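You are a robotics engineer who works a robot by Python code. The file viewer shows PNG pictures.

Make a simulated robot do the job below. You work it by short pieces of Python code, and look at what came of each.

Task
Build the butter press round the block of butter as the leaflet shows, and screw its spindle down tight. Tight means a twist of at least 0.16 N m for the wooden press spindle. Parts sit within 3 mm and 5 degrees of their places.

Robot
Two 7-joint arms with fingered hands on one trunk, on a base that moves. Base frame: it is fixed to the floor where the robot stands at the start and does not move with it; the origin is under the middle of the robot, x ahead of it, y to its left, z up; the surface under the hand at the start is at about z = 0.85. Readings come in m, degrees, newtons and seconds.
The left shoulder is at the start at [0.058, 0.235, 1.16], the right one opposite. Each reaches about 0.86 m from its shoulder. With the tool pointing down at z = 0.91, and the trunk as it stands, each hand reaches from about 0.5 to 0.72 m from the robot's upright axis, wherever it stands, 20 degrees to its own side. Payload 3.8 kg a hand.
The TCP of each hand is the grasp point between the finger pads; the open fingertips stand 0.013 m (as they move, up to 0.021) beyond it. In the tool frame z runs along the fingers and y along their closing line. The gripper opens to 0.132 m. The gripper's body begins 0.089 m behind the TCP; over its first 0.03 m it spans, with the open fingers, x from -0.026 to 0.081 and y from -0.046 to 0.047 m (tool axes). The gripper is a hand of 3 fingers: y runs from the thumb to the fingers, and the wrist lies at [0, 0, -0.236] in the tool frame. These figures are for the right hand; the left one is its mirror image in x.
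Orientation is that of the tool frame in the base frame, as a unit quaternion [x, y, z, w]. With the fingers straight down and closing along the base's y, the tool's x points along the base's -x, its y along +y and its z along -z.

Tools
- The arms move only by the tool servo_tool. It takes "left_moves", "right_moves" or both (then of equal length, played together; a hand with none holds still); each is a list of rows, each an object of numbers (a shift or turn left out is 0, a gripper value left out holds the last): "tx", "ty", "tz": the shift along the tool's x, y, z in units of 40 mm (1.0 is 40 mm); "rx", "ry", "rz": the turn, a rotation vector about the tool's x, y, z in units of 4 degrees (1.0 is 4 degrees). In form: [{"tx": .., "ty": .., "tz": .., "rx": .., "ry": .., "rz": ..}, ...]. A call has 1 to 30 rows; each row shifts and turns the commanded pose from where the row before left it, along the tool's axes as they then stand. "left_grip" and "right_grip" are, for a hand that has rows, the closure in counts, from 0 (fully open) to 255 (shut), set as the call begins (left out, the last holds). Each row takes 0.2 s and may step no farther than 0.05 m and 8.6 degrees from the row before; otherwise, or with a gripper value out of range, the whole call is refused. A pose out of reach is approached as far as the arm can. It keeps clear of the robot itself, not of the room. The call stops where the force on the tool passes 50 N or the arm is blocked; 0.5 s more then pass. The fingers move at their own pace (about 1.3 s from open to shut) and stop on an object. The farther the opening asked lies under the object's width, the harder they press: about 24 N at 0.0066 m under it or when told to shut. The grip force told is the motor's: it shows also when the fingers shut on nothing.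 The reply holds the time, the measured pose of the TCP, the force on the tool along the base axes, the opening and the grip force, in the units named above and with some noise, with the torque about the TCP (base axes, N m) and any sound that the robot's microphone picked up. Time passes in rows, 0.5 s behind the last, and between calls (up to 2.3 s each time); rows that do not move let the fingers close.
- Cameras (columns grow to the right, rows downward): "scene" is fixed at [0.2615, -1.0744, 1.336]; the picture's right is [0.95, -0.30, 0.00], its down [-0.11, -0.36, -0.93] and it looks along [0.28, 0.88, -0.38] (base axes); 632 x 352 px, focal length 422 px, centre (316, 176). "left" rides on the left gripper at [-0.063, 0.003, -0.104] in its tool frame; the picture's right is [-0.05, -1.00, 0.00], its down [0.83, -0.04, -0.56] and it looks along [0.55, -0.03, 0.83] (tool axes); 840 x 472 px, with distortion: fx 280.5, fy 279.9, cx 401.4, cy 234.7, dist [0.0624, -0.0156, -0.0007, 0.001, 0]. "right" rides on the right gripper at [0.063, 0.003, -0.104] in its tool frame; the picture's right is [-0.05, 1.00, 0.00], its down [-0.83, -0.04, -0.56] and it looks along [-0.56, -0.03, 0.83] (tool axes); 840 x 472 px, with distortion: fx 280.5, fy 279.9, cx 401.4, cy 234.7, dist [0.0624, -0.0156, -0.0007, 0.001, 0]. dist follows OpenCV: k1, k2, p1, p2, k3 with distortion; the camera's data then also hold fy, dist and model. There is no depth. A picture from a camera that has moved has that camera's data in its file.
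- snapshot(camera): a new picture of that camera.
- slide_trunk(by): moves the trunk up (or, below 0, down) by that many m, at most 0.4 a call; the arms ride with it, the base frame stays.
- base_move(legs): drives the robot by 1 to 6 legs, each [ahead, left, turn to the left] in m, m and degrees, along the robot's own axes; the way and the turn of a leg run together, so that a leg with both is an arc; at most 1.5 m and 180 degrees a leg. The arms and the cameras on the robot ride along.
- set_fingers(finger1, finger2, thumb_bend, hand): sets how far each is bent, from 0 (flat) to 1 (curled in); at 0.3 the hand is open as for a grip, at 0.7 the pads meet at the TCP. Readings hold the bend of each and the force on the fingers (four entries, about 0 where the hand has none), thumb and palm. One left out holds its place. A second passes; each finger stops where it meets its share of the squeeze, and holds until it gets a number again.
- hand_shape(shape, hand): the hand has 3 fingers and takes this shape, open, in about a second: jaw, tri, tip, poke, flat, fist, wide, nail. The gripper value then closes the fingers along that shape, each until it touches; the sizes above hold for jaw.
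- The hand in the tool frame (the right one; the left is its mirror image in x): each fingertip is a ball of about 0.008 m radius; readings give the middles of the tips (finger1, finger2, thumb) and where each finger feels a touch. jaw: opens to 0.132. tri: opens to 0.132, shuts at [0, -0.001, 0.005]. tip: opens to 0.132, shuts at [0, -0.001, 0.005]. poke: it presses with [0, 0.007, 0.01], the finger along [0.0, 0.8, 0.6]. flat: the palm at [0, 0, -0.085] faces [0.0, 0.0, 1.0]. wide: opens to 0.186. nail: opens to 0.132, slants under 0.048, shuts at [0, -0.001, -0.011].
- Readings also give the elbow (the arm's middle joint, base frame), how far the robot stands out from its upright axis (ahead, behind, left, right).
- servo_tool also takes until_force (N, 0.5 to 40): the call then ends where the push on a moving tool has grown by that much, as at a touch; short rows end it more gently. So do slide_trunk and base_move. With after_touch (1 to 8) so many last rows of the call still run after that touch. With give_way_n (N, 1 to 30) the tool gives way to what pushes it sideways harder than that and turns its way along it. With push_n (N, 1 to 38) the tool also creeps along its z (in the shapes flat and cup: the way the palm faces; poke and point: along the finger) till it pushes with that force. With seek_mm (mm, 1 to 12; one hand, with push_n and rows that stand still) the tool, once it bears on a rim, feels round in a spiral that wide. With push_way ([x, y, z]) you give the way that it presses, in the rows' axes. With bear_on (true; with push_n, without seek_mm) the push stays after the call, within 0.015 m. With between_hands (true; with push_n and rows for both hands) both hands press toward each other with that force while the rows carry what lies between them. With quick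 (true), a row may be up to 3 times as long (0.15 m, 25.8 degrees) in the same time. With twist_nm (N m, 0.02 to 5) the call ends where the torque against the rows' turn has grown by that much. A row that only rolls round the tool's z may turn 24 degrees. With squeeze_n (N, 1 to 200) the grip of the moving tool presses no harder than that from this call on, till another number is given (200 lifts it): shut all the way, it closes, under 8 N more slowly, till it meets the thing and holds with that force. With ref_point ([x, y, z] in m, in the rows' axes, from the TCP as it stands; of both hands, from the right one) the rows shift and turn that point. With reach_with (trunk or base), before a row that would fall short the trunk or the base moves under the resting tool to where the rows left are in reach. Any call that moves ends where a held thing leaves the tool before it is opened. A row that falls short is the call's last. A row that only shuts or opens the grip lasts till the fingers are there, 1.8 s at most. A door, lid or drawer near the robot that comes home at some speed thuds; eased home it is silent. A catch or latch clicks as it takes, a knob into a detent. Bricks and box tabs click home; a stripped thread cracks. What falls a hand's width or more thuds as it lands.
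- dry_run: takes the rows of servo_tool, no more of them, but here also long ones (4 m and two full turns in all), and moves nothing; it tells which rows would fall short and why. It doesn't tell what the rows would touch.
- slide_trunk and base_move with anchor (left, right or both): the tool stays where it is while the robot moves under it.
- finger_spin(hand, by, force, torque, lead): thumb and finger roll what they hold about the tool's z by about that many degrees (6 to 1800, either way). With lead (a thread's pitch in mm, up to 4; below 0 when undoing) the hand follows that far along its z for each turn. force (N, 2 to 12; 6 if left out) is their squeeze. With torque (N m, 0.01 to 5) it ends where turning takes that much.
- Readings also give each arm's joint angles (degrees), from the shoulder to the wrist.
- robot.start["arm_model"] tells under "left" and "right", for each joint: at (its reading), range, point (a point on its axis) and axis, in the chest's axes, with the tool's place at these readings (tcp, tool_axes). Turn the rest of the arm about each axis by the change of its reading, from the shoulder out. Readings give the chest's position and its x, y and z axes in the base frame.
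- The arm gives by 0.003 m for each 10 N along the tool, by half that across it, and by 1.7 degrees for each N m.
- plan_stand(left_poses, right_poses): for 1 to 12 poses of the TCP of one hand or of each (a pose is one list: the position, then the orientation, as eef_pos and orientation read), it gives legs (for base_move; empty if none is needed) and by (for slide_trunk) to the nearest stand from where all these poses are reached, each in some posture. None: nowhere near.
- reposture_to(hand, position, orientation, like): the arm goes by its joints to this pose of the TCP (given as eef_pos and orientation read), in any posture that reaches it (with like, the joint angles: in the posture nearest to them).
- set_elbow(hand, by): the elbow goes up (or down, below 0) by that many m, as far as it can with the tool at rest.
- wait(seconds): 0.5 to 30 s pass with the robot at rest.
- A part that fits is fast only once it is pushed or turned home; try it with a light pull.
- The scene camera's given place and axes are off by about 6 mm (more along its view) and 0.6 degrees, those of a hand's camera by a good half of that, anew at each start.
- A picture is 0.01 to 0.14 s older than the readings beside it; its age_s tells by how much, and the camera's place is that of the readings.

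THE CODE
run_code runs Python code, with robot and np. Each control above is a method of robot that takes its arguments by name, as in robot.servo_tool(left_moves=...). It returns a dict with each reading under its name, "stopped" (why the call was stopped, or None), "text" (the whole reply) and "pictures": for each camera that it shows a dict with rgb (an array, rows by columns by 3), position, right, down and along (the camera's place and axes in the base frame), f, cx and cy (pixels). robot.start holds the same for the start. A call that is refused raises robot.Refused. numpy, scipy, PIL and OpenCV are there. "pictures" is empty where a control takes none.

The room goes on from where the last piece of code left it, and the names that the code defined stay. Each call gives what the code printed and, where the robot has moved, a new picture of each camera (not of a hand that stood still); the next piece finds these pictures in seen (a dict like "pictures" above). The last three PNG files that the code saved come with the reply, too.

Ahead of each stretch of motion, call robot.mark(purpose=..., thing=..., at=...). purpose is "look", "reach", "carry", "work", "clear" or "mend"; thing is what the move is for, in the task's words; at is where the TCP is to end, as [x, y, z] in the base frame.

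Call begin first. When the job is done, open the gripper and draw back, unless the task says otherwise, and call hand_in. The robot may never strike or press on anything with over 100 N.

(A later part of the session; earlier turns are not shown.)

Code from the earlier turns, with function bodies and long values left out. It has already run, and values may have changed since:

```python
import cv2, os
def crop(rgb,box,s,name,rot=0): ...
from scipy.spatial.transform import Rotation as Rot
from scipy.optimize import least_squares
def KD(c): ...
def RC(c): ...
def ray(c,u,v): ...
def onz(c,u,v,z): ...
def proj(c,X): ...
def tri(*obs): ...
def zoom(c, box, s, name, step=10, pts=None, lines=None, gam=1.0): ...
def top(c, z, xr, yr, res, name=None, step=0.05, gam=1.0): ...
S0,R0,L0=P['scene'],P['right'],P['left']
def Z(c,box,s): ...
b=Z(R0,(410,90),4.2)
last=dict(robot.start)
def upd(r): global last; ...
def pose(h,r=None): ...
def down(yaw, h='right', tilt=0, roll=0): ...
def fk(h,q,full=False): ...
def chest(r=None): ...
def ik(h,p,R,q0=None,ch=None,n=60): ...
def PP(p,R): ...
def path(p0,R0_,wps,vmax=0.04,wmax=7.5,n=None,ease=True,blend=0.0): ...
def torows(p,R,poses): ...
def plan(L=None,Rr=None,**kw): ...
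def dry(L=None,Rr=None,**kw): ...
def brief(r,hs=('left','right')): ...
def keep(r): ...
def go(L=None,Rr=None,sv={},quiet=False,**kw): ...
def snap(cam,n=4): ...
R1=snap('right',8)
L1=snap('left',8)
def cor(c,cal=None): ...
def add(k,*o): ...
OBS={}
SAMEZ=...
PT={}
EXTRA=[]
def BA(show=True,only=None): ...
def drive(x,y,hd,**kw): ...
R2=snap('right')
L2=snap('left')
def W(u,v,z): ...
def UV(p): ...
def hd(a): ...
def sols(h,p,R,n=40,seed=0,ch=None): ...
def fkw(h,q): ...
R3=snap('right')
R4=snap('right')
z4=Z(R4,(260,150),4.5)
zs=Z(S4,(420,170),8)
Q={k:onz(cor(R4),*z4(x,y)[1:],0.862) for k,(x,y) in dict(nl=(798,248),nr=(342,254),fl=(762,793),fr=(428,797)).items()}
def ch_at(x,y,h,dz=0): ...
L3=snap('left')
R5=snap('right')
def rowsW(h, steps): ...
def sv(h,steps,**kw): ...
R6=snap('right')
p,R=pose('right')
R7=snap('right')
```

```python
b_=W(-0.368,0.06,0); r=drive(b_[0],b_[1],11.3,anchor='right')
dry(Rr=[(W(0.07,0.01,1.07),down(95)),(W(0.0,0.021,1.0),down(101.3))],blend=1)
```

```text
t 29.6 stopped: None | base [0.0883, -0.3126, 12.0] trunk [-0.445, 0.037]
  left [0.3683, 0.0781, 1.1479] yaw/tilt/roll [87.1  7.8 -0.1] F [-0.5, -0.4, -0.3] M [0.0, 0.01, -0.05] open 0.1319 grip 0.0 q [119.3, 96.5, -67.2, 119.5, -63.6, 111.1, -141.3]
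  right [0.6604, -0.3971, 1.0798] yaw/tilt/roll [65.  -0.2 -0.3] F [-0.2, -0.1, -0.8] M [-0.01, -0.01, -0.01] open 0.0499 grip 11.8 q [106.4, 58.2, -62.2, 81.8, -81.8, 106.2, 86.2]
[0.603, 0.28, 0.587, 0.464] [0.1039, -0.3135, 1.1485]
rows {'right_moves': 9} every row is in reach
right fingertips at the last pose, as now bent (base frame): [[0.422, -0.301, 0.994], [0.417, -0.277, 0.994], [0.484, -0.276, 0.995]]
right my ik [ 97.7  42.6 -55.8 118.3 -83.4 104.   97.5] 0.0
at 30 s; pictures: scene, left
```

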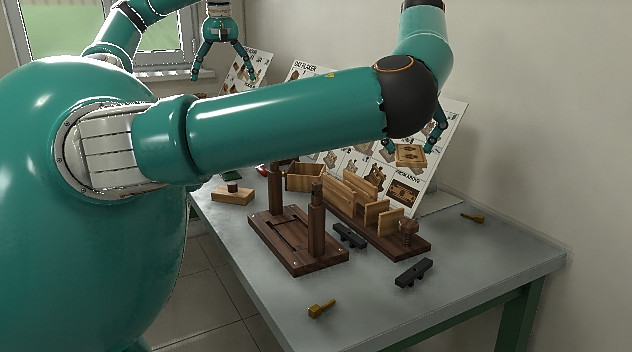

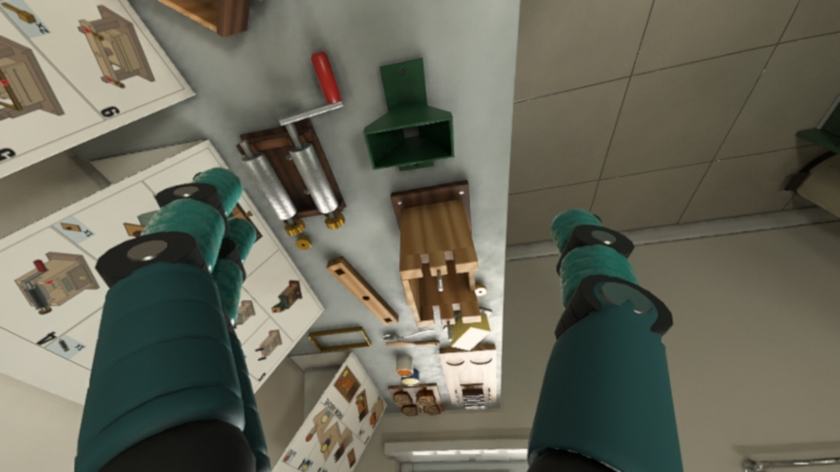

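```python
r=go(Rr=[(W(0.115,-0.015,1.05),down(88)),(W(0.075,0.012,0.985),down(101.3))],blend=1,vmax=0.035)
R8=snap('right')
zoom(cor(R8),(440,0,720,260),5,'a.png',gam=0.65,step=20,pts=list(PT.values()))
zoom(cor(R7),(490,0,840,290),4,'b.png',gam=0.65,step=20,pts=list(PT.values()))
```

```text
t 31.5 stopped: None | base [0.0882, -0.3126, 12.0] trunk [-0.445, 0.037]
  right [0.5286, -0.278, 0.984] yaw/tilt/roll [101.4  -0.    0. ] F [-0.3, 0.2, -0.6] M [0.02, 0.0, -0.01] open 0.0499 grip 11.8 q [102.6, 46.5, -66.9, 104.9, -84.1, 95.3, 81.6]
  > right joints allow a turn about the tool's z of: [90.0, -250.0]
at 32 s; pictures: scene, right, a.png, b.png
```

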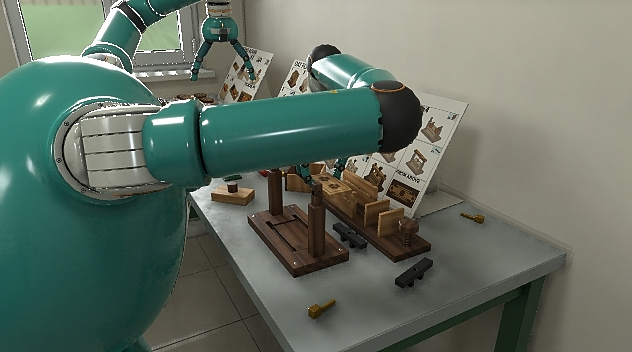

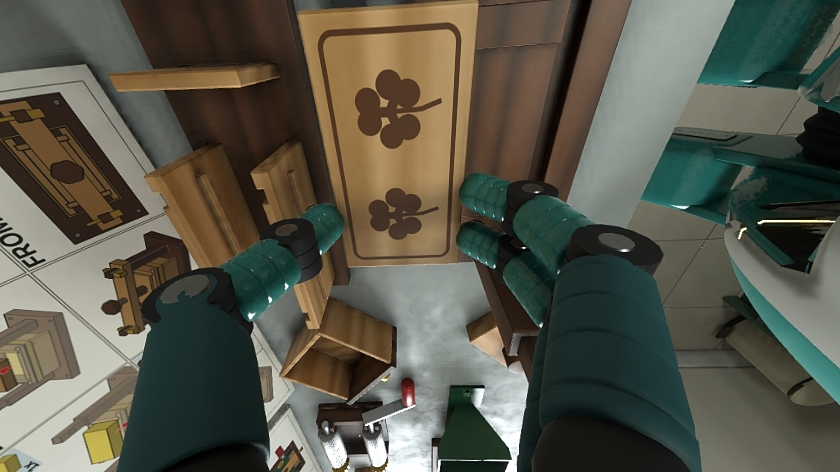

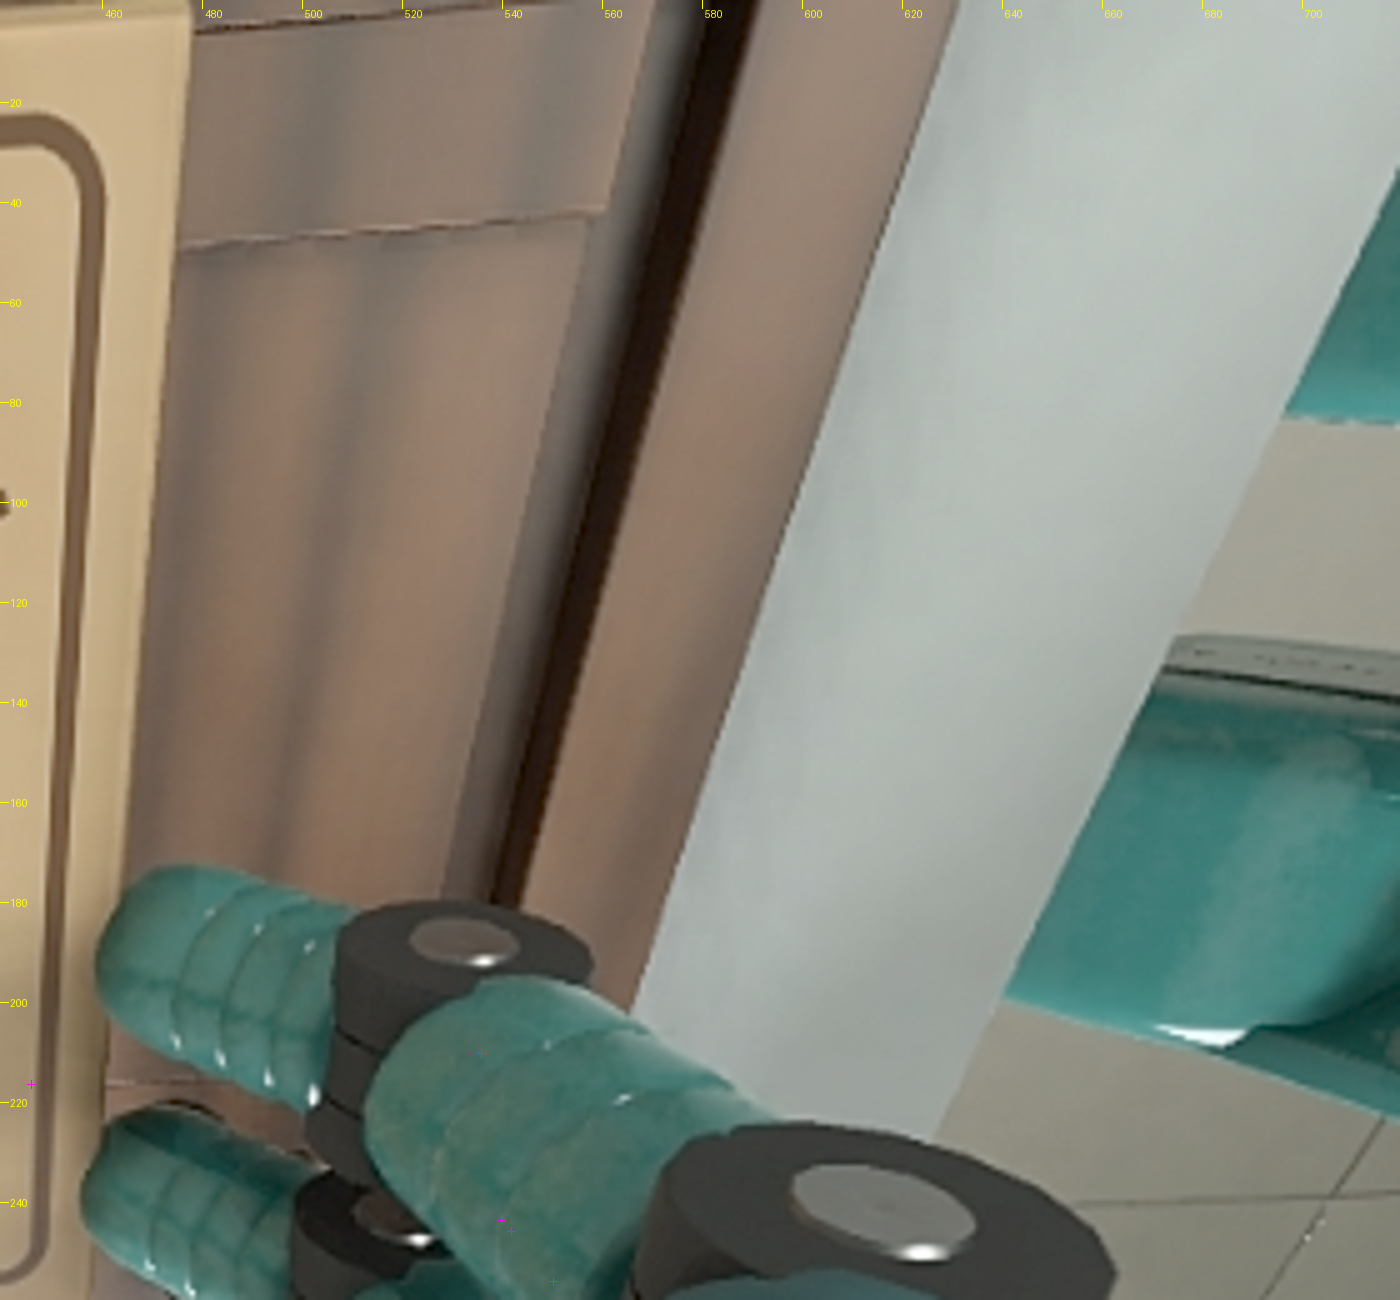

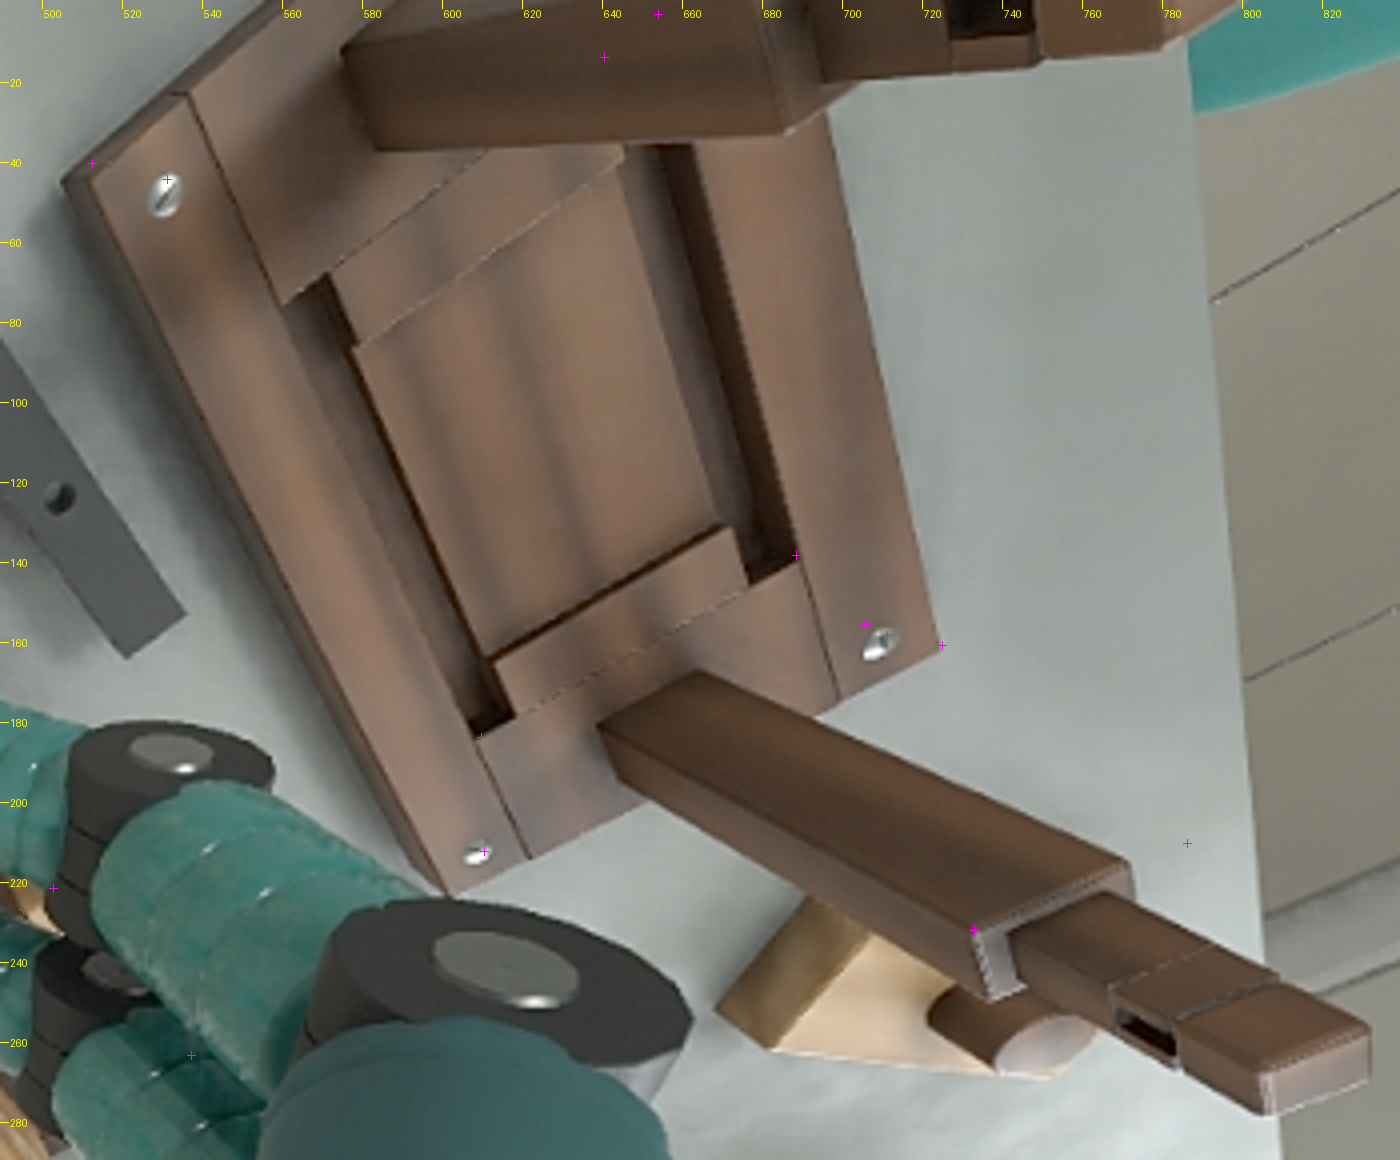

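```python
z7=Z(R7,(490,0),4); z8=Z(R8,(440,0),5)
add('sBR',z7(165,195)); add('sFL',z7(880,643)); add('sBL',z7(477,854)); add('cBRt',z7(90,181)); add('cFLt',z7(941,650)); add('gFL',z7(800,558)); add('gBL',z7(476,738))
add('shL_BR',z7(975,934)); add('shL_FR',z7(1129,861))
add('rFR',z7(624,157),z8(607,212),b(317,343),Z(L0,(530,0),3.5)(966,547)) if False else None
zb=Z(R0,(410,90),4.2); zc=Z(L0,(530,0),3.5)
add('rFR',z7(624,157),z8(607,212),zb(317,343))
add('rBR',z7(357,347),zb(326,495)); add('rFL',z7(730,529),zb(650,263)); add('rBL',z7(494,661),zc(536,346))
add('gBR',z7(281,304),zb(274,535)); add('gBRi',z7(329,273),zb(272,510)); add('gFLi',z7(751,587),zb(724,248)); add('gBLi',z7(515,717),zc(421,369))
SAMEZ[1]+=['gBR','gBRi','gFLi','gBLi','rFR','rBR','rFL','rBL']
add('tab_BR',z4(126,929),Z(R5,(260,40),4)(31,1092))
for k in Q: OBS['q'+k]=[]
add('qnl',z4(798,248),(R5,476.5,1.0),(R6,479.5,-3.5) if False else zs(463,634)); add('qnr',z4(342,254),(R5,302.3,10.8)); add('qfl',z4(762,793),Z(R5,(260,40),4)(783,852),zs(666,513)); add('qfr',z4(428,797),Z(R5,(260,40),4)(359,871),zs(856,597))
SAMEZ[3]+=['qnl','qnr','qfl','qfr']
EXTRA[:]=[lambda X,cal:(X['tab_BR'][2]-0.850)/0.0003]
OBS['shL_BR']=[o for o in OBS['shL_BR'] if o[0] is not L0]
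BA(only=('s','c','g','r','q','post','hole'))
def tipsW(c,tips): p,R=c['tcp']; return p+R.apply(tips)
tp=[[0.012,0.0443,0.0052],[-0.0117,0.0443,0.005],[0,-0.0453,0.004]]
print(proj(cor(R4),tipsW(R4,tp)),[z4(*x)[1:] for x in[(1097,180),(1059,389),(163,323)]])
```

```text
scene [-0.3114  2.0779  7.6459] [-0.5123  0.2479 -0.2891]
right [ 1.73   -0.1727  2.835 ] [ 0.09    0.1614 -0.1406]
left [ 0.0543 -1.7072  1.8508] [ 0.0988 -0.2753 -0.0537]
pose err mm [[0.2, -0.0, 0.2], [-0.0, 0.2, 0.0], [0.0, -0.0, 0.0], [0.3, -0.2, -0.2], [-0.7, 0.1, 0.0], [0.3, 0.2, 0.3], [-0.2, -0.1, 0.1], [-0.1, -0.0, -0.2], [0.1, -0.1, -0.1]]
big res [('cFRt', 'scene', 0, array([-1.3, -0. ])), ('shL_FR', 'scene', 0, array([1.4, 0.7]))]
sFL [ 0.3869 -0.2041  0.8729]
sFR [ 0.4299 -0.4154  0.873 ]
sBR [ 0.5281 -0.3957  0.873 ]
sBL [ 0.4845 -0.1837  0.8731]
cFRt [ 0.4204 -0.432   0.8722]
cFRb [ 0.4231 -0.4295  0.8503]
cFLt [ 0.3728 -0.194   0.8723]
cFLb [ 0.3739 -0.1926  0.8504]
cBRt [ 0.5416 -0.4061  0.8722]
gFL [ 0.4056 -0.2393  0.8726]
gBL [ 0.4805 -0.2231  0.8721]
postRtop [ 0.4774 -0.3948  1.025 ]
holeR [ 0.4698 -0.3962  1.0045]
shL_FR [ 0.4282 -0.2187  0.9803]
shL_BR [ 0.4517 -0.2121  0.9801]
gFRi [ 0.4439 -0.3741  0.8723]
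gFR [ 0.4342 -0.3765  0.8725]
rk_FRt [ 0.6264 -0.4405  0.8651]
rk_FRb [ 0.6276 -0.4396  0.8503]
rk_BRt [ 0.7197 -0.4205  0.8652]
rFR [ 0.44   -0.3539  0.872 ]
rBR [ 0.495  -0.3437  0.8723]
rFL [ 0.4203 -0.256   0.8723]
rBL [ 0.4745 -0.245   0.8721]
gBR [ 0.5091 -0.3612  0.8724]
gBRi [ 0.4987 -0.3625  0.8725]
gFLi [ 0.4161 -0.2367  0.8726]
gBLi [ 0.4704 -0.2254  0.8723]
qnl [ 0.8093 -0.4568  0.8594]
qnr [ 0.8288 -0.5071  0.8596]
qfl [ 0.8999 -0.4217  0.8597]
qfr [ 0.9198 -0.4718  0.8597]
[[502.8231 186.3648]
 [495.0129 234.7185]
 [293.4766 222.4991]] [(503.27777777777777, 189.5), (494.83333333333337, 235.94444444444446), (295.72222222222223, 221.27777777777777)]
at 32 s; pictures: none, as the robot has not moved
```

```python
from scipy.ndimage import map_coordinates, gaussian_filter
MOUNT={}
for h,cs in(('right',[R0,R1,R2,R3,R4,R5,R6,R7,R8]),('left',[L0,L1,L2,L3])):
    ts=np.array([c['tcp'][1].inv().apply(c['position']-c['tcp'][0]) for c in cs]); Rs=Rot.concatenate([c['tcp'][1].inv()*Rot.from_matrix(RC(c)) for c in cs])
    print(h,ts.mean(0),ts.std(0),np.degrees((Rs.mean().inv()*Rs).as_rotvec()).std(0)); MOUNT[h]=(np.median(ts,0),Rs.mean())
def tcp_of(c):
    c=c.get('raw',c); t,Rm=MOUNT[c['name']]; R=Rot.from_matrix(RC(c))*Rm.inv(); return c['position']-R.apply(t),R
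TH=11.6; O=np.array([0.4574,-0.2997,0.872])
def efit(cams,model,x0,sig,search=(4,2.5,1.5),name=None,box=None,s=4,thr=2.0,masks=None,gam=0.75,quiet=False):
    """model(x)-> per-camera list (or one list) of world segments"""
    x=np.array(x0,float); sig=np.array(sig,float); cams=[cor(c) for c in cams]
    G=[gaussian_filter(np.sqrt(np.asarray(c['rgb'],np.float32)/255)*255,(0.6,0.6,0)) for c in cams]
    def segs(x):
        m=model(x); return m if isinstance(m,tuple) else tuple(m for c in cams)
    for sr in search:
        data=[]
        for ci,(c,sg) in enumerate(zip(cams,segs(x))):
            for si,(a,b) in enumerate(sg):
                a=np.array(a);b=np.array(b); q=proj(c,[a,b]); 
                if q.min()<-3000: continue
                n=int(np.clip(np.linalg.norm(q[1]-q[0])/3,2,30))
                for t in (np.arange(n)+.5)/n*0.9+0.05:
                    u,u2=proj(c,[a+(b-a)*t,a+(b-a)*(t+.01)]); d=u2-u; d/=np.linalg.norm(d); nn=np.array([-d[1],d[0]])
                    H,Wd=G[ci].shape[:2]
                    if not(2<u[0]<Wd-3 and 2<u[1]<H-3): continue
                    if masks is not None and masks[ci] is not None and masks[ci][int(u[1]),int(u[0])]: continue
                    o=np.arange(-sr-.5,sr+.51,0.25); pp=u+o[:,None,None]*nn+np.array([-1,0,1.])[None,:,None]*d
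                    I=np.stack([map_coordinates(G[ci][...,k],[pp[...,1],pp[...,0]],order=1,mode='nearest').mean(1) for k in range(3)],-1)
                    gr=np.linalg.norm(I[4:]-I[:-4],axis=1); oo=o[2:-2]; j=gr.argmax()
                    if gr[j]<thr or j in(0,len(gr)-1): continue
                    w=np.clip(gr-0.7*gr[j],0,None)*(np.abs(oo-oo[j])<1.1)
                    data.append((ci,si,t,u+nn*(w@oo/w.sum()),nn))
        def res(y):
            S=segs(y); out=[]
            for ci,c in enumerate(cams):
                dd=[d for d in data if d[0]==ci]
                if not dd: continue
                A=np.array(S[ci]); ii=[d[1] for d in dd]; t=np.array([d[2] for d in dd])[:,None]
                out.append(((proj(c,A[ii,0]*(1-t)+A[ii,1]*t)-np.array([d[3] for d in dd]))*np.array([d[4] for d in dd])).sum(1))
            return np.r_[np.concatenate(out),(y-np.array(x0))/sig*0.7]
        so=least_squares(res,x,loss='soft_l1',f_scale=0.5,x_scale=sig); x=so.x
    e=res(x)[:-len(x)]
    if not quiet: print('fit',x,'n',len(e),'med|e|',round(float(np.median(np.abs(e))),2),'sd',np.sqrt(np.diag(np.linalg.inv(so.jac.T@so.jac)))*0.5)
    if name:
        for ci,c in enumerate(cams):
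            if ci<len(name) and name[ci]:
                sg=segs(x)[ci]; bx=box[ci] if box else None
                if bx is None:
                    q=proj(c,np.array(sg).reshape(-1,3)); q=q[q.min(1)>-3000]; H,Wd=c['rgb'].shape[:2]
                    bx=(int(max(0,q[:,0].min()-15)),int(max(0,q[:,1].min()-15)),int(min(Wd,q[:,0].max()+15)),int(min(H,q[:,1].max()+15)))
                ss=min(10,1300/(bx[2]-bx[0]),1000/(bx[3]-bx[1])); print(name[ci],bx,ss)
                zoom(c,bx,ss,name[ci],step=20,lines=sg,gam=gam)
    return x
def fingermask(c):
    a=np.asarray(c['rgb'],np.float32); m=((a[...,1]>a[...,0]*1.35+3)&(a[...,2]>a[...,0]*1.25+3)).astype(np.uint8)
    return cv2.dilate(cv2.morphologyEx(m,cv2.MORPH_CLOSE,np.ones((25,25),np.uint8)),np.ones((7,7),np.uint8))>0
def rect(a,b,z): return [((-a,-b,z),(a,-b,z)),((a,-b,z),(a,b,z)),((a,b,z),(-a,b,z)),((-a,b,z),(-a,-b,z))]
def place(sg,p,R): return list(np.array(p)+R.apply(np.array(sg,float).reshape(-1,3)).reshape(-1,2,3))
def inhand(c,sg,x):
    p,R=tcp_of(c); return place(sg,p+R.apply(x[:3]),R*Rot.from_rotvec(x[3:6]))
# plate size from the picture of it on the table
xq=efit([R4],lambda x:place(rect(x[3],x[4],0),[x[0],x[1],0.859],Rot.from_euler('z',x[2])),[0.8645,-0.4644,np.radians(21.3),0.049,0.027],[.003,.003,.03,.002,.002])
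PLs=rect(xq[3],xq[4],0)
for c in(R6,R8): xp=efit([c],lambda x:inhand(c,PLs,x),[0.022,0.001,0.004,0,0,0],[.003,.003,.002,.03,.05,.03],masks=[fingermask(c)],name=['a.png']); print(np.degrees(xp[3:]))
def Wp(x): return (np.array([O[0],O[1],O[2]])+Rot.from_euler('z',TH,degrees=True).apply(x[:3]),Rot.from_euler('z',np.radians(TH)+x[3]))
base8=[((-0.0278,-0.050,0),(0.012,-0.050,0)),((-0.0383,-0.07,0),(-0.0383,0.025,0)),((-0.062,-0.07,0),(-0.062,0.035,0)),((-0.0278,-0.07,0),(-0.0278,-0.05,0))]
xb=efit([R8],lambda x:place(base8,*Wp(x)),[0,0,0,0],[.002,.002,.0003,.003],name=['b.png'],search=(3,1.5))
```

```text
right [ 0.063   0.0035 -0.1041] [0.0003 0.0007 0.0005] [0.0896 0.1094 0.0721]
left [-0.0631  0.0036 -0.1043] [0.001  0.0009 0.0006] [0.0659 0.0786 0.0477]
fit [ 0.8625 -0.4649  0.3716  0.0464  0.0271] n 109 med|e| 0.12 sd [0.0001 0.     0.0016 0.0001 0.    ]
fit [ 0.0198  0.0014  0.0051  0.0094 -0.0083 -0.0005] n 93 med|e| 0.1 sd [0.     0.     0.0001 0.0051 0.0024 0.0013]
a.png (282, 2, 493, 281) 3.5842293906810037
[ 0.5363 -0.4728 -0.0272]
fit [ 0.0234  0.0026  0.0058  0.1528 -0.0389 -0.0078] n 82 med|e| 0.38 sd [0.     0.0001 0.0001 0.0095 0.0043 0.0018]
a.png (280, 0, 491, 282) 3.5460992907801416
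[ 8.7575 -2.2281 -0.4492]
fit [-0.0005  0.0005 -0.0011  0.0009] n 84 med|e| 0.32 sd [0.0004 0.0001 0.0007 0.0017]
b.png (479, 0, 649, 186) 5.376344086021505
at 32 s; pictures: a.png, b.png
```

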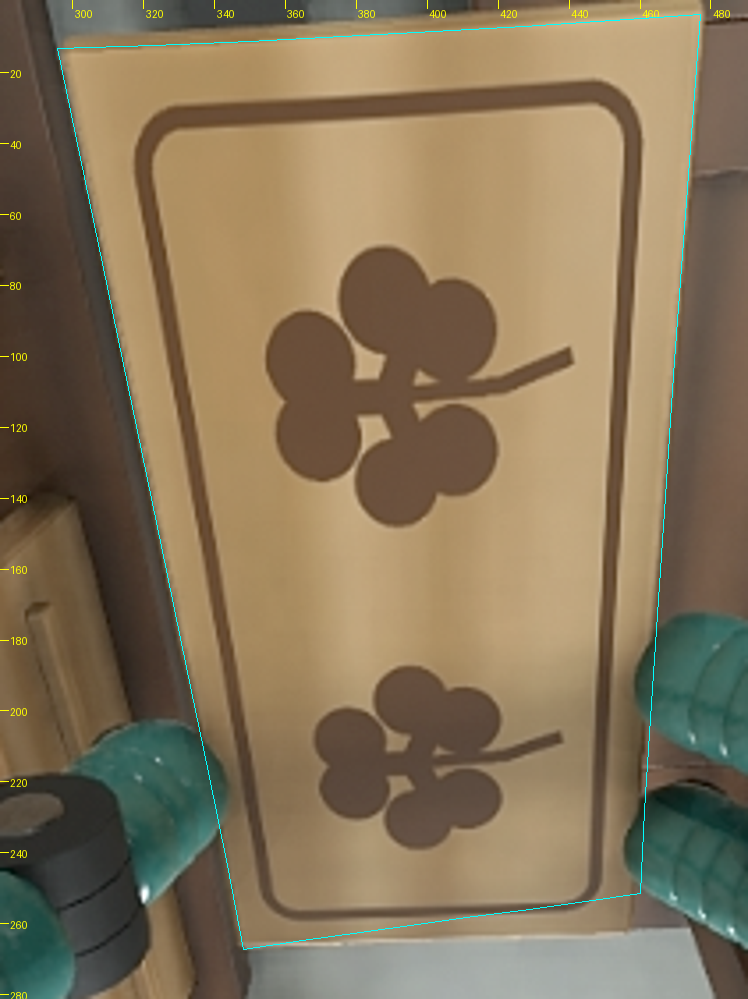

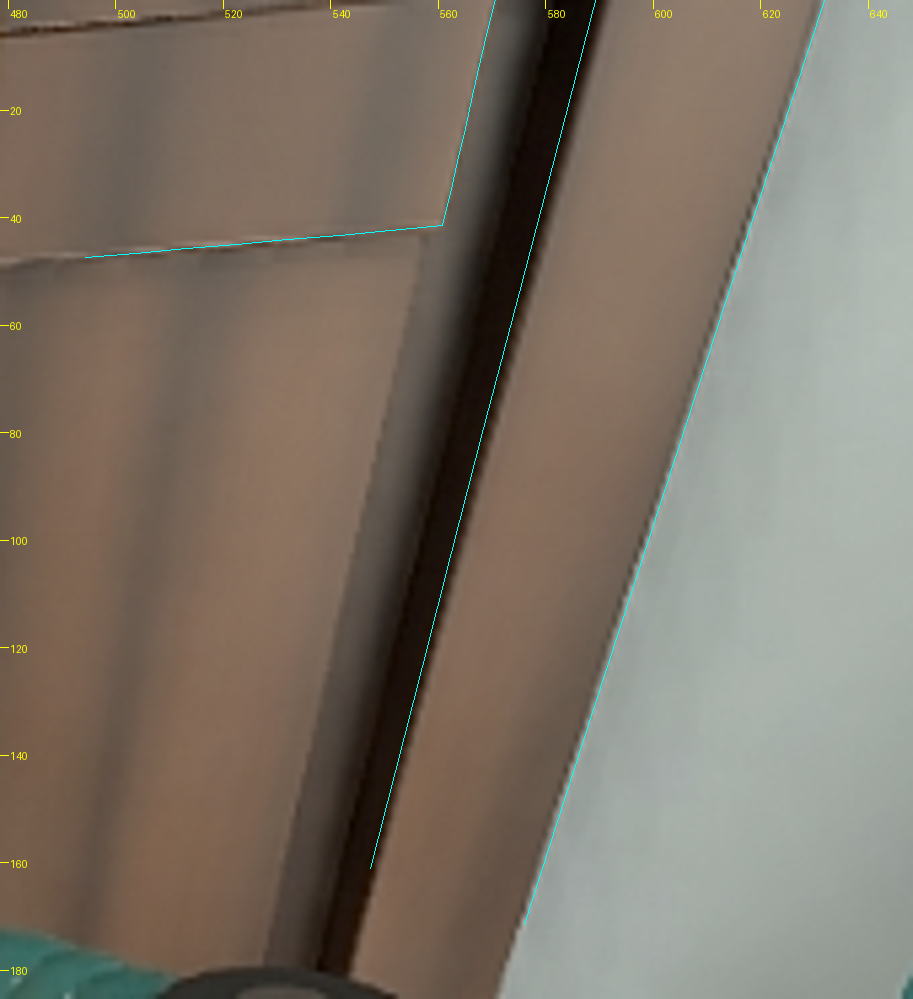

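```python
for c in [R0,R1,R2,R3,R4,R5,R6,R7,R8]: print(c['tcp'][1].inv().apply(c['position']-c['tcp'][0]), np.degrees((MOUNT['right'][1].inv()*c['tcp'][1].inv()*Rot.from_matrix(RC(c))).as_rotvec()))
xq=efit([R4],lambda x:place(rect(x[3],x[4],0),[x[0],x[1],0.859],Rot.from_euler('z',x[2])),[0.8647,-0.4642,np.radians(21.3),0.049,0.027],[.003,.003,.03,.002,.002],search=(2,1.5),name=['c.png'])
PLs=rect(xq[3],xq[4],0)
for c in(R6,R8): xp=efit([c],lambda x:inhand(c,PLs,x),[0.0205,0.0012,0.0045,0,-0.01,0],[.003,.003,.002,.01,.05,.03],masks=[fingermask(c)],name=['a.png'],search=(3,2,1.5)); print(np.degrees(xp[3:]))
```

```text
[ 0.0629  0.004  -0.1049] [-0.1453 -0.0424  0.081 ]
[ 0.0627  0.0032 -0.1037] [-0.0669 -0.0491 -0.1133]
[ 0.0634  0.0023 -0.1039] [ 0.0797 -0.0091  0.0767]
[ 0.0625  0.0047 -0.1039] [ 0.0182  0.1721 -0.0597]
[ 0.0632  0.0036 -0.1048] [ 0.0265 -0.1252  0.0654]
[ 0.0629  0.004  -0.1031] [ 0.135   0.0376 -0.0385]
[ 0.0627  0.0038 -0.1043] [ 0.0923 -0.062  -0.0747]
[ 0.0629  0.0026 -0.1044] [-0.1075  0.1967  0.0794]
[ 0.0636  0.0033 -0.1037] [-0.032  -0.1187 -0.0163]
fit [ 0.8652 -0.4639  0.3714  0.0493  0.0271] n 114 med|e| 0.12 sd [0.0001 0.     0.0016 0.0001 0.    ]
c.png (320, 189, 451, 341) 6.578947368421052
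fit [0.0208 0.0012 0.0058 0.0021 0.0203 0.0024] n 78 med|e| 0.14 sd [0.     0.0001 0.0001 0.0058 0.0025 0.0016]
a.png (277, 0, 495, 281) 3.5587188612099645
[0.1209 1.164  0.1369]
fit [ 0.0205  0.0013  0.0074 -0.0095  0.0012 -0.0013] n 106 med|e| 0.16 sd [0.     0.0001 0.0001 0.0052 0.0025 0.0011]
a.png (280, 0, 493, 281) 3.5587188612099645
[-0.542   0.0661 -0.0753]
at 32 s; pictures: c.png, a.png
```

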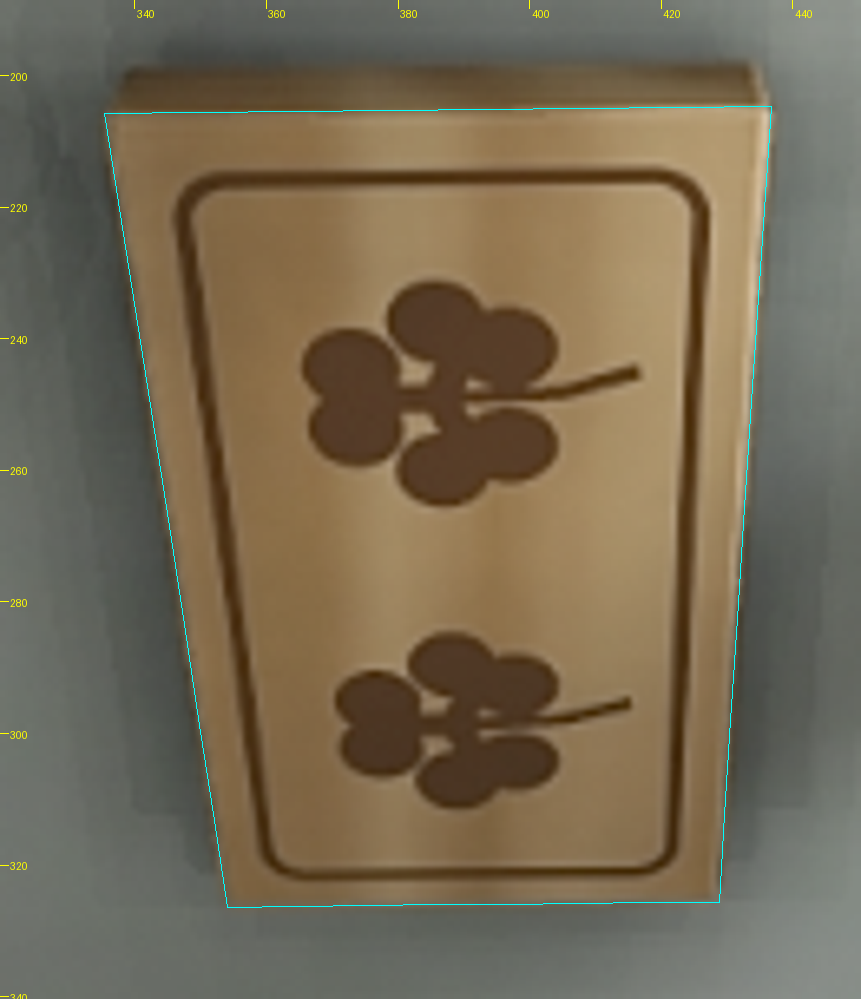

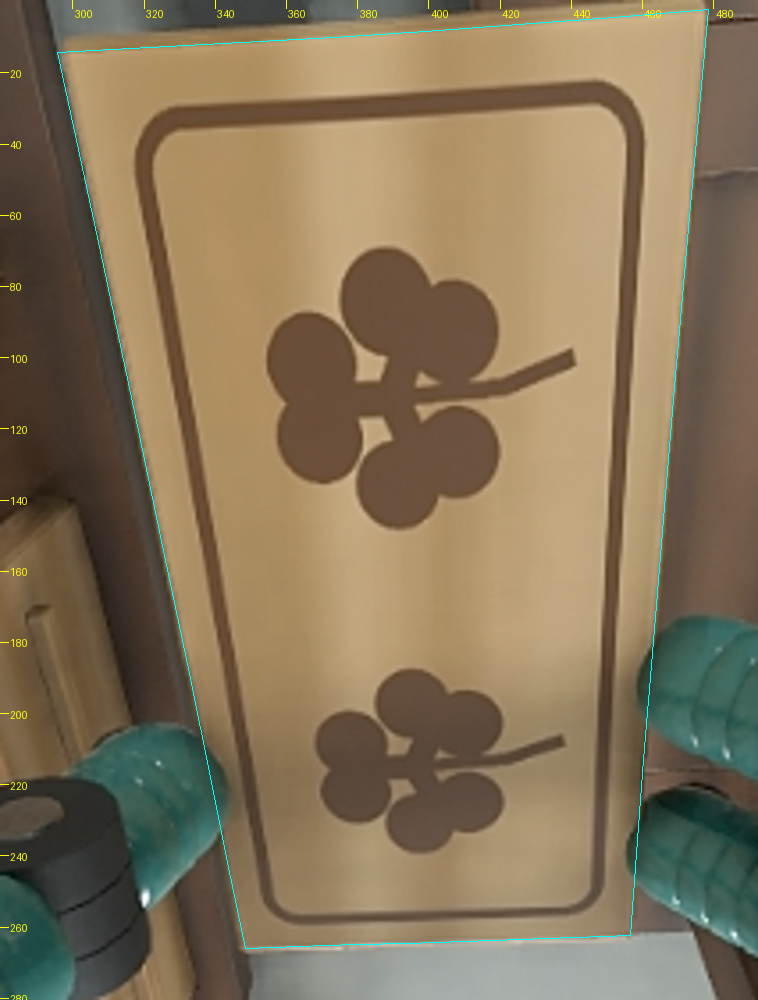

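```python
MOUNT['right']=(np.array([0.063,0.0035,-0.1041]),MOUNT['right'][1]); MOUNT['left']=(np.array([-0.063,0.0035,-0.1041]),MOUNT['left'][1])
_snap=snap
def snap(cam,n=3):
    robot.snapshot(camera=cam); c=_snap(cam,n)
    if cam!='scene':
        p,R=tcp_of(c); c['tcp']=(p,R); last[cam+'_eef_pos']=p.tolist(); last[cam+'_orientation']=R.as_quat().tolist()
        e=(R*down(0,cam).inv()).as_euler('ZYX',degrees=True); print('  snap',cam,'UV',UV(p),'xyz',p,'ytr',np.round([e[0],-e[1],e[2]],2))
    return c
_=snap('right',1)
YA=TH+90
r=go(Rr=[(W(0.02,0.0205,0.94),down(YA)),(W(0.0013,0.0208,0.91),down(YA)),(W(0.0013,0.0208,0.894),down(YA))],blend=1,vmax=0.022)
R9=snap('right')
zoom(cor(R9),(240,0,560,320),3.8,'a.png',gam=0.65,step=20,lines=place(rect(0.0278,0.0502,0)+rect(0.0383,0.0705,0),*Wp([0,0,0,0])))
```

```text
snap right UV [0.0746 0.0064 0.9836] xyz [ 0.5292 -0.2785  0.9836] ytr [101.3    0.03  -0.11]
t 32.9 stopped: stopped in row 5 (right hand): the held thing left the tool; the commanded pose is now the measured one | base [0.0882, -0.3126, 12.0] trunk [-0.445, 0.037]
  right [0.4772, -0.2742, 0.9461] yaw/tilt/roll [101.8   0.    0.2] F [0.0, -0.2, -0.4] M [-0.01, 0.03, 0.0] open 0.0209 grip 0.1 q [100.3, 45.1, -69.9, 114.8, -87.0, 91.4, 91.3]
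  > right joints allow a turn about the tool's z of: [80.0, -260.0]
  > stopped in row 5 (right hand): the held thing left the tool; the commanded pose is now the measured one
  snap right UV [0.0239 0.0191 0.9454] xyz [ 0.4769 -0.2762  0.9454] ytr [101.78  -0.06   0.09]
at 33 s; pictures: scene, right, a.png
```

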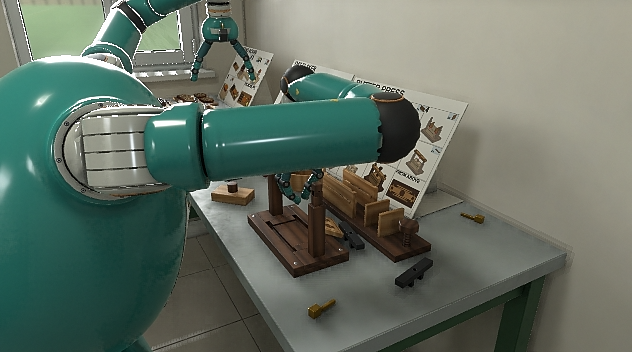

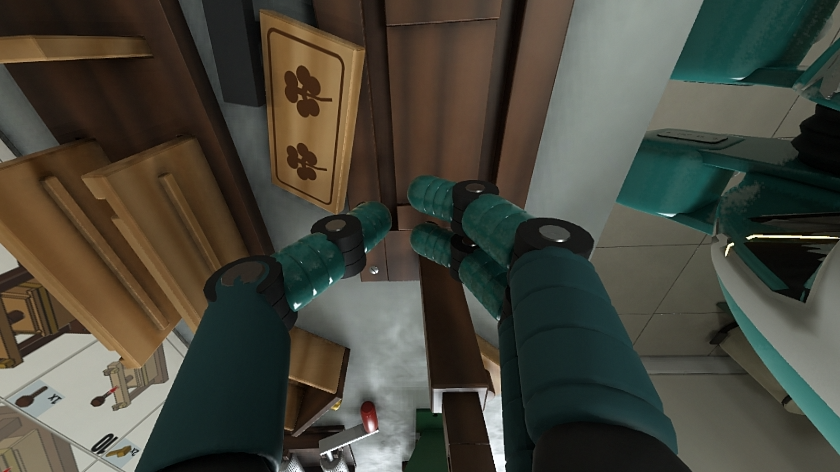

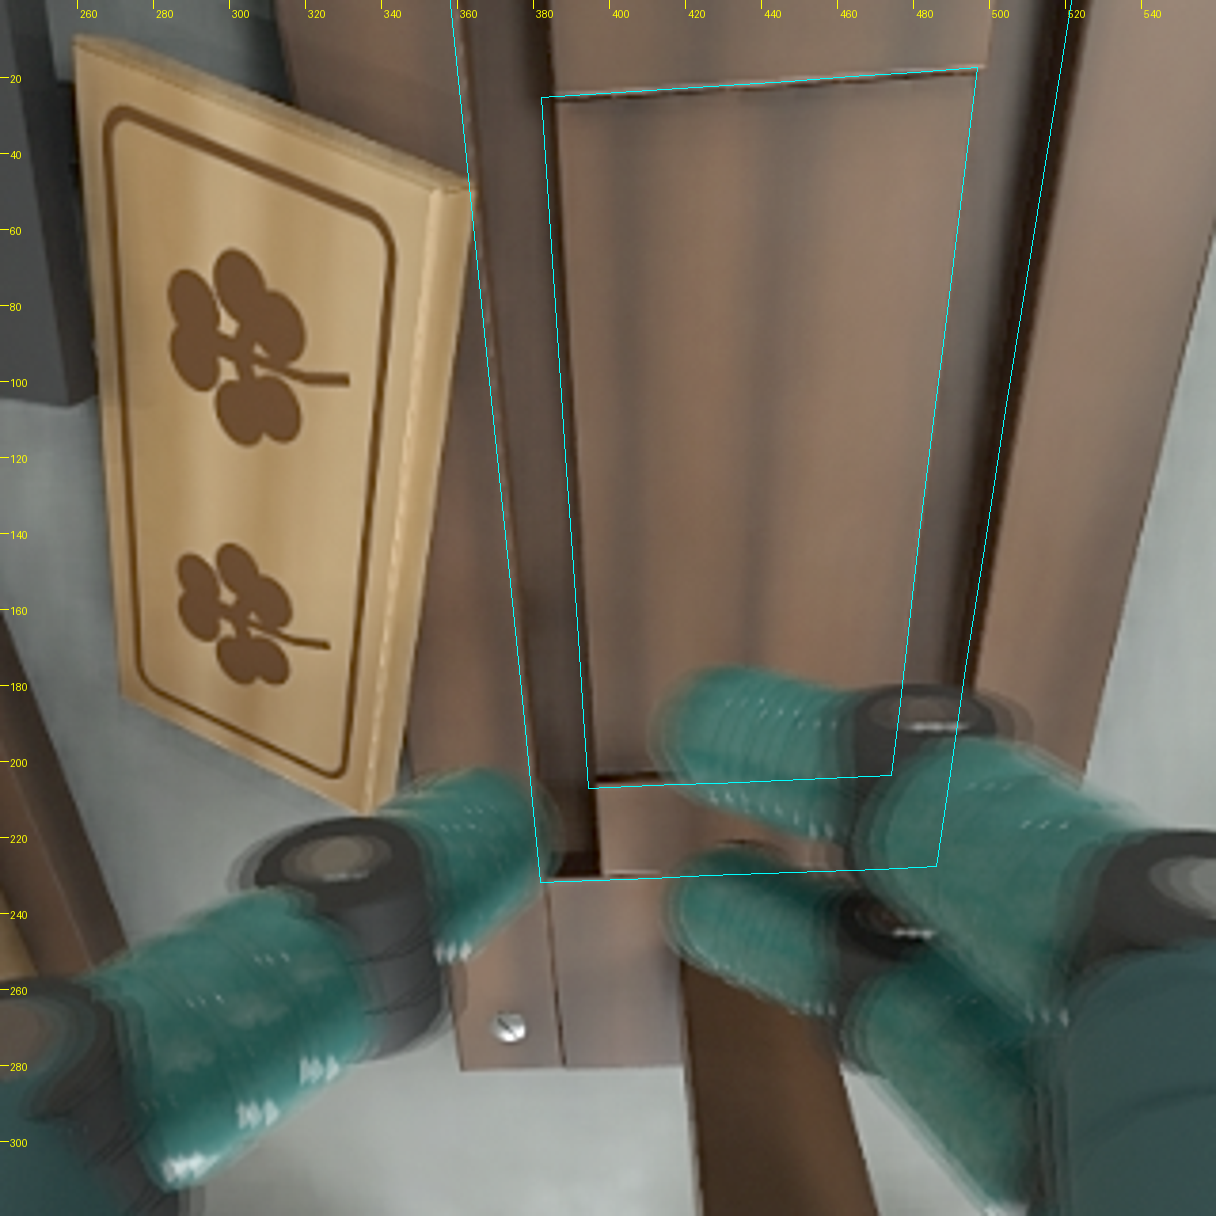

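```python
R9=snap('right');S9=snap('scene')
z9=Z(R9,(240,0),3.8)
pts2=np.array([z9(*x)[1:] for x in[(74,43),(433,192),(368,815),(121,692)]])
obj=np.array([[0.027,-0.049,0],[-0.027,-0.049,0],[-0.027,0.049,0],[0.027,0.049,0]])
def objpose(x): return W(*x[:3]),Rot.from_euler('z',TH,degrees=True)*Rot.from_euler('ZYX',x[3:6])
so=least_squares(lambda x:(proj(cor(R9),objpose(x)[0]+objpose(x)[1].apply(obj))-pts2).ravel(),[0.07,0,0.875,0,0.5,0]); print(so.x[:3],np.degrees(so.x[3:]),so.fun)
PL=rect(0.027,0.0491,0)+[((-0.027,-0.0491,-0.009),(-0.027,0.03,-0.009))]
xf=efit([R9],lambda x:place(PL,*objpose(x)),so.x,[.003]*3+[.05]*3,search=(2,1.5),name=['a.png'],masks=[fingermask(R9)]); print(np.degrees(xf[3:]))
pp,RR=objpose(xf)
for o in obj: print(UV(pp+RR.apply(o)),UV(pp+RR.apply(o+[0,0,-0.009])))
zoom(cor(S9),(290,190,390,280),10,'b.png',gam=0.65,lines=place(PL,pp,RR))
zoom(cor(R9),(170,0,420,260),4,'c.png',gam=0.6,step=20)
```

```text
snap right UV [0.0239 0.0191 0.9455] xyz [ 0.477  -0.2762  0.9455] ytr [101.78  -0.07   0.08]
[ 0.0785 -0.0029  0.871 ] [-19.7195  22.3668  -7.9104] [-0.2425  0.0022  0.3413 -0.0285 -0.6797 -0.263   0.5277  0.3145]
fit [ 0.0778 -0.0025  0.8719 -0.3415  0.3675 -0.1348] n 138 med|e| 0.13 sd [0.0001 0.     0.0003 0.0022 0.0034 0.0037]
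a.png (243, 0, 380, 229) 4.366812227074236
[-19.5693  21.0534  -7.7239]
[ 0.0876 -0.0575  0.8683] [ 0.0841 -0.0576  0.86  ]
[ 0.0401 -0.0406  0.8877] [ 0.0366 -0.0407  0.8794]
[0.0681 0.0524 0.8755] [0.0647 0.0524 0.8671]
[0.1156 0.0356 0.8561] [0.1122 0.0355 0.8477]
at 34 s; pictures: a.png, b.png, c.png
```

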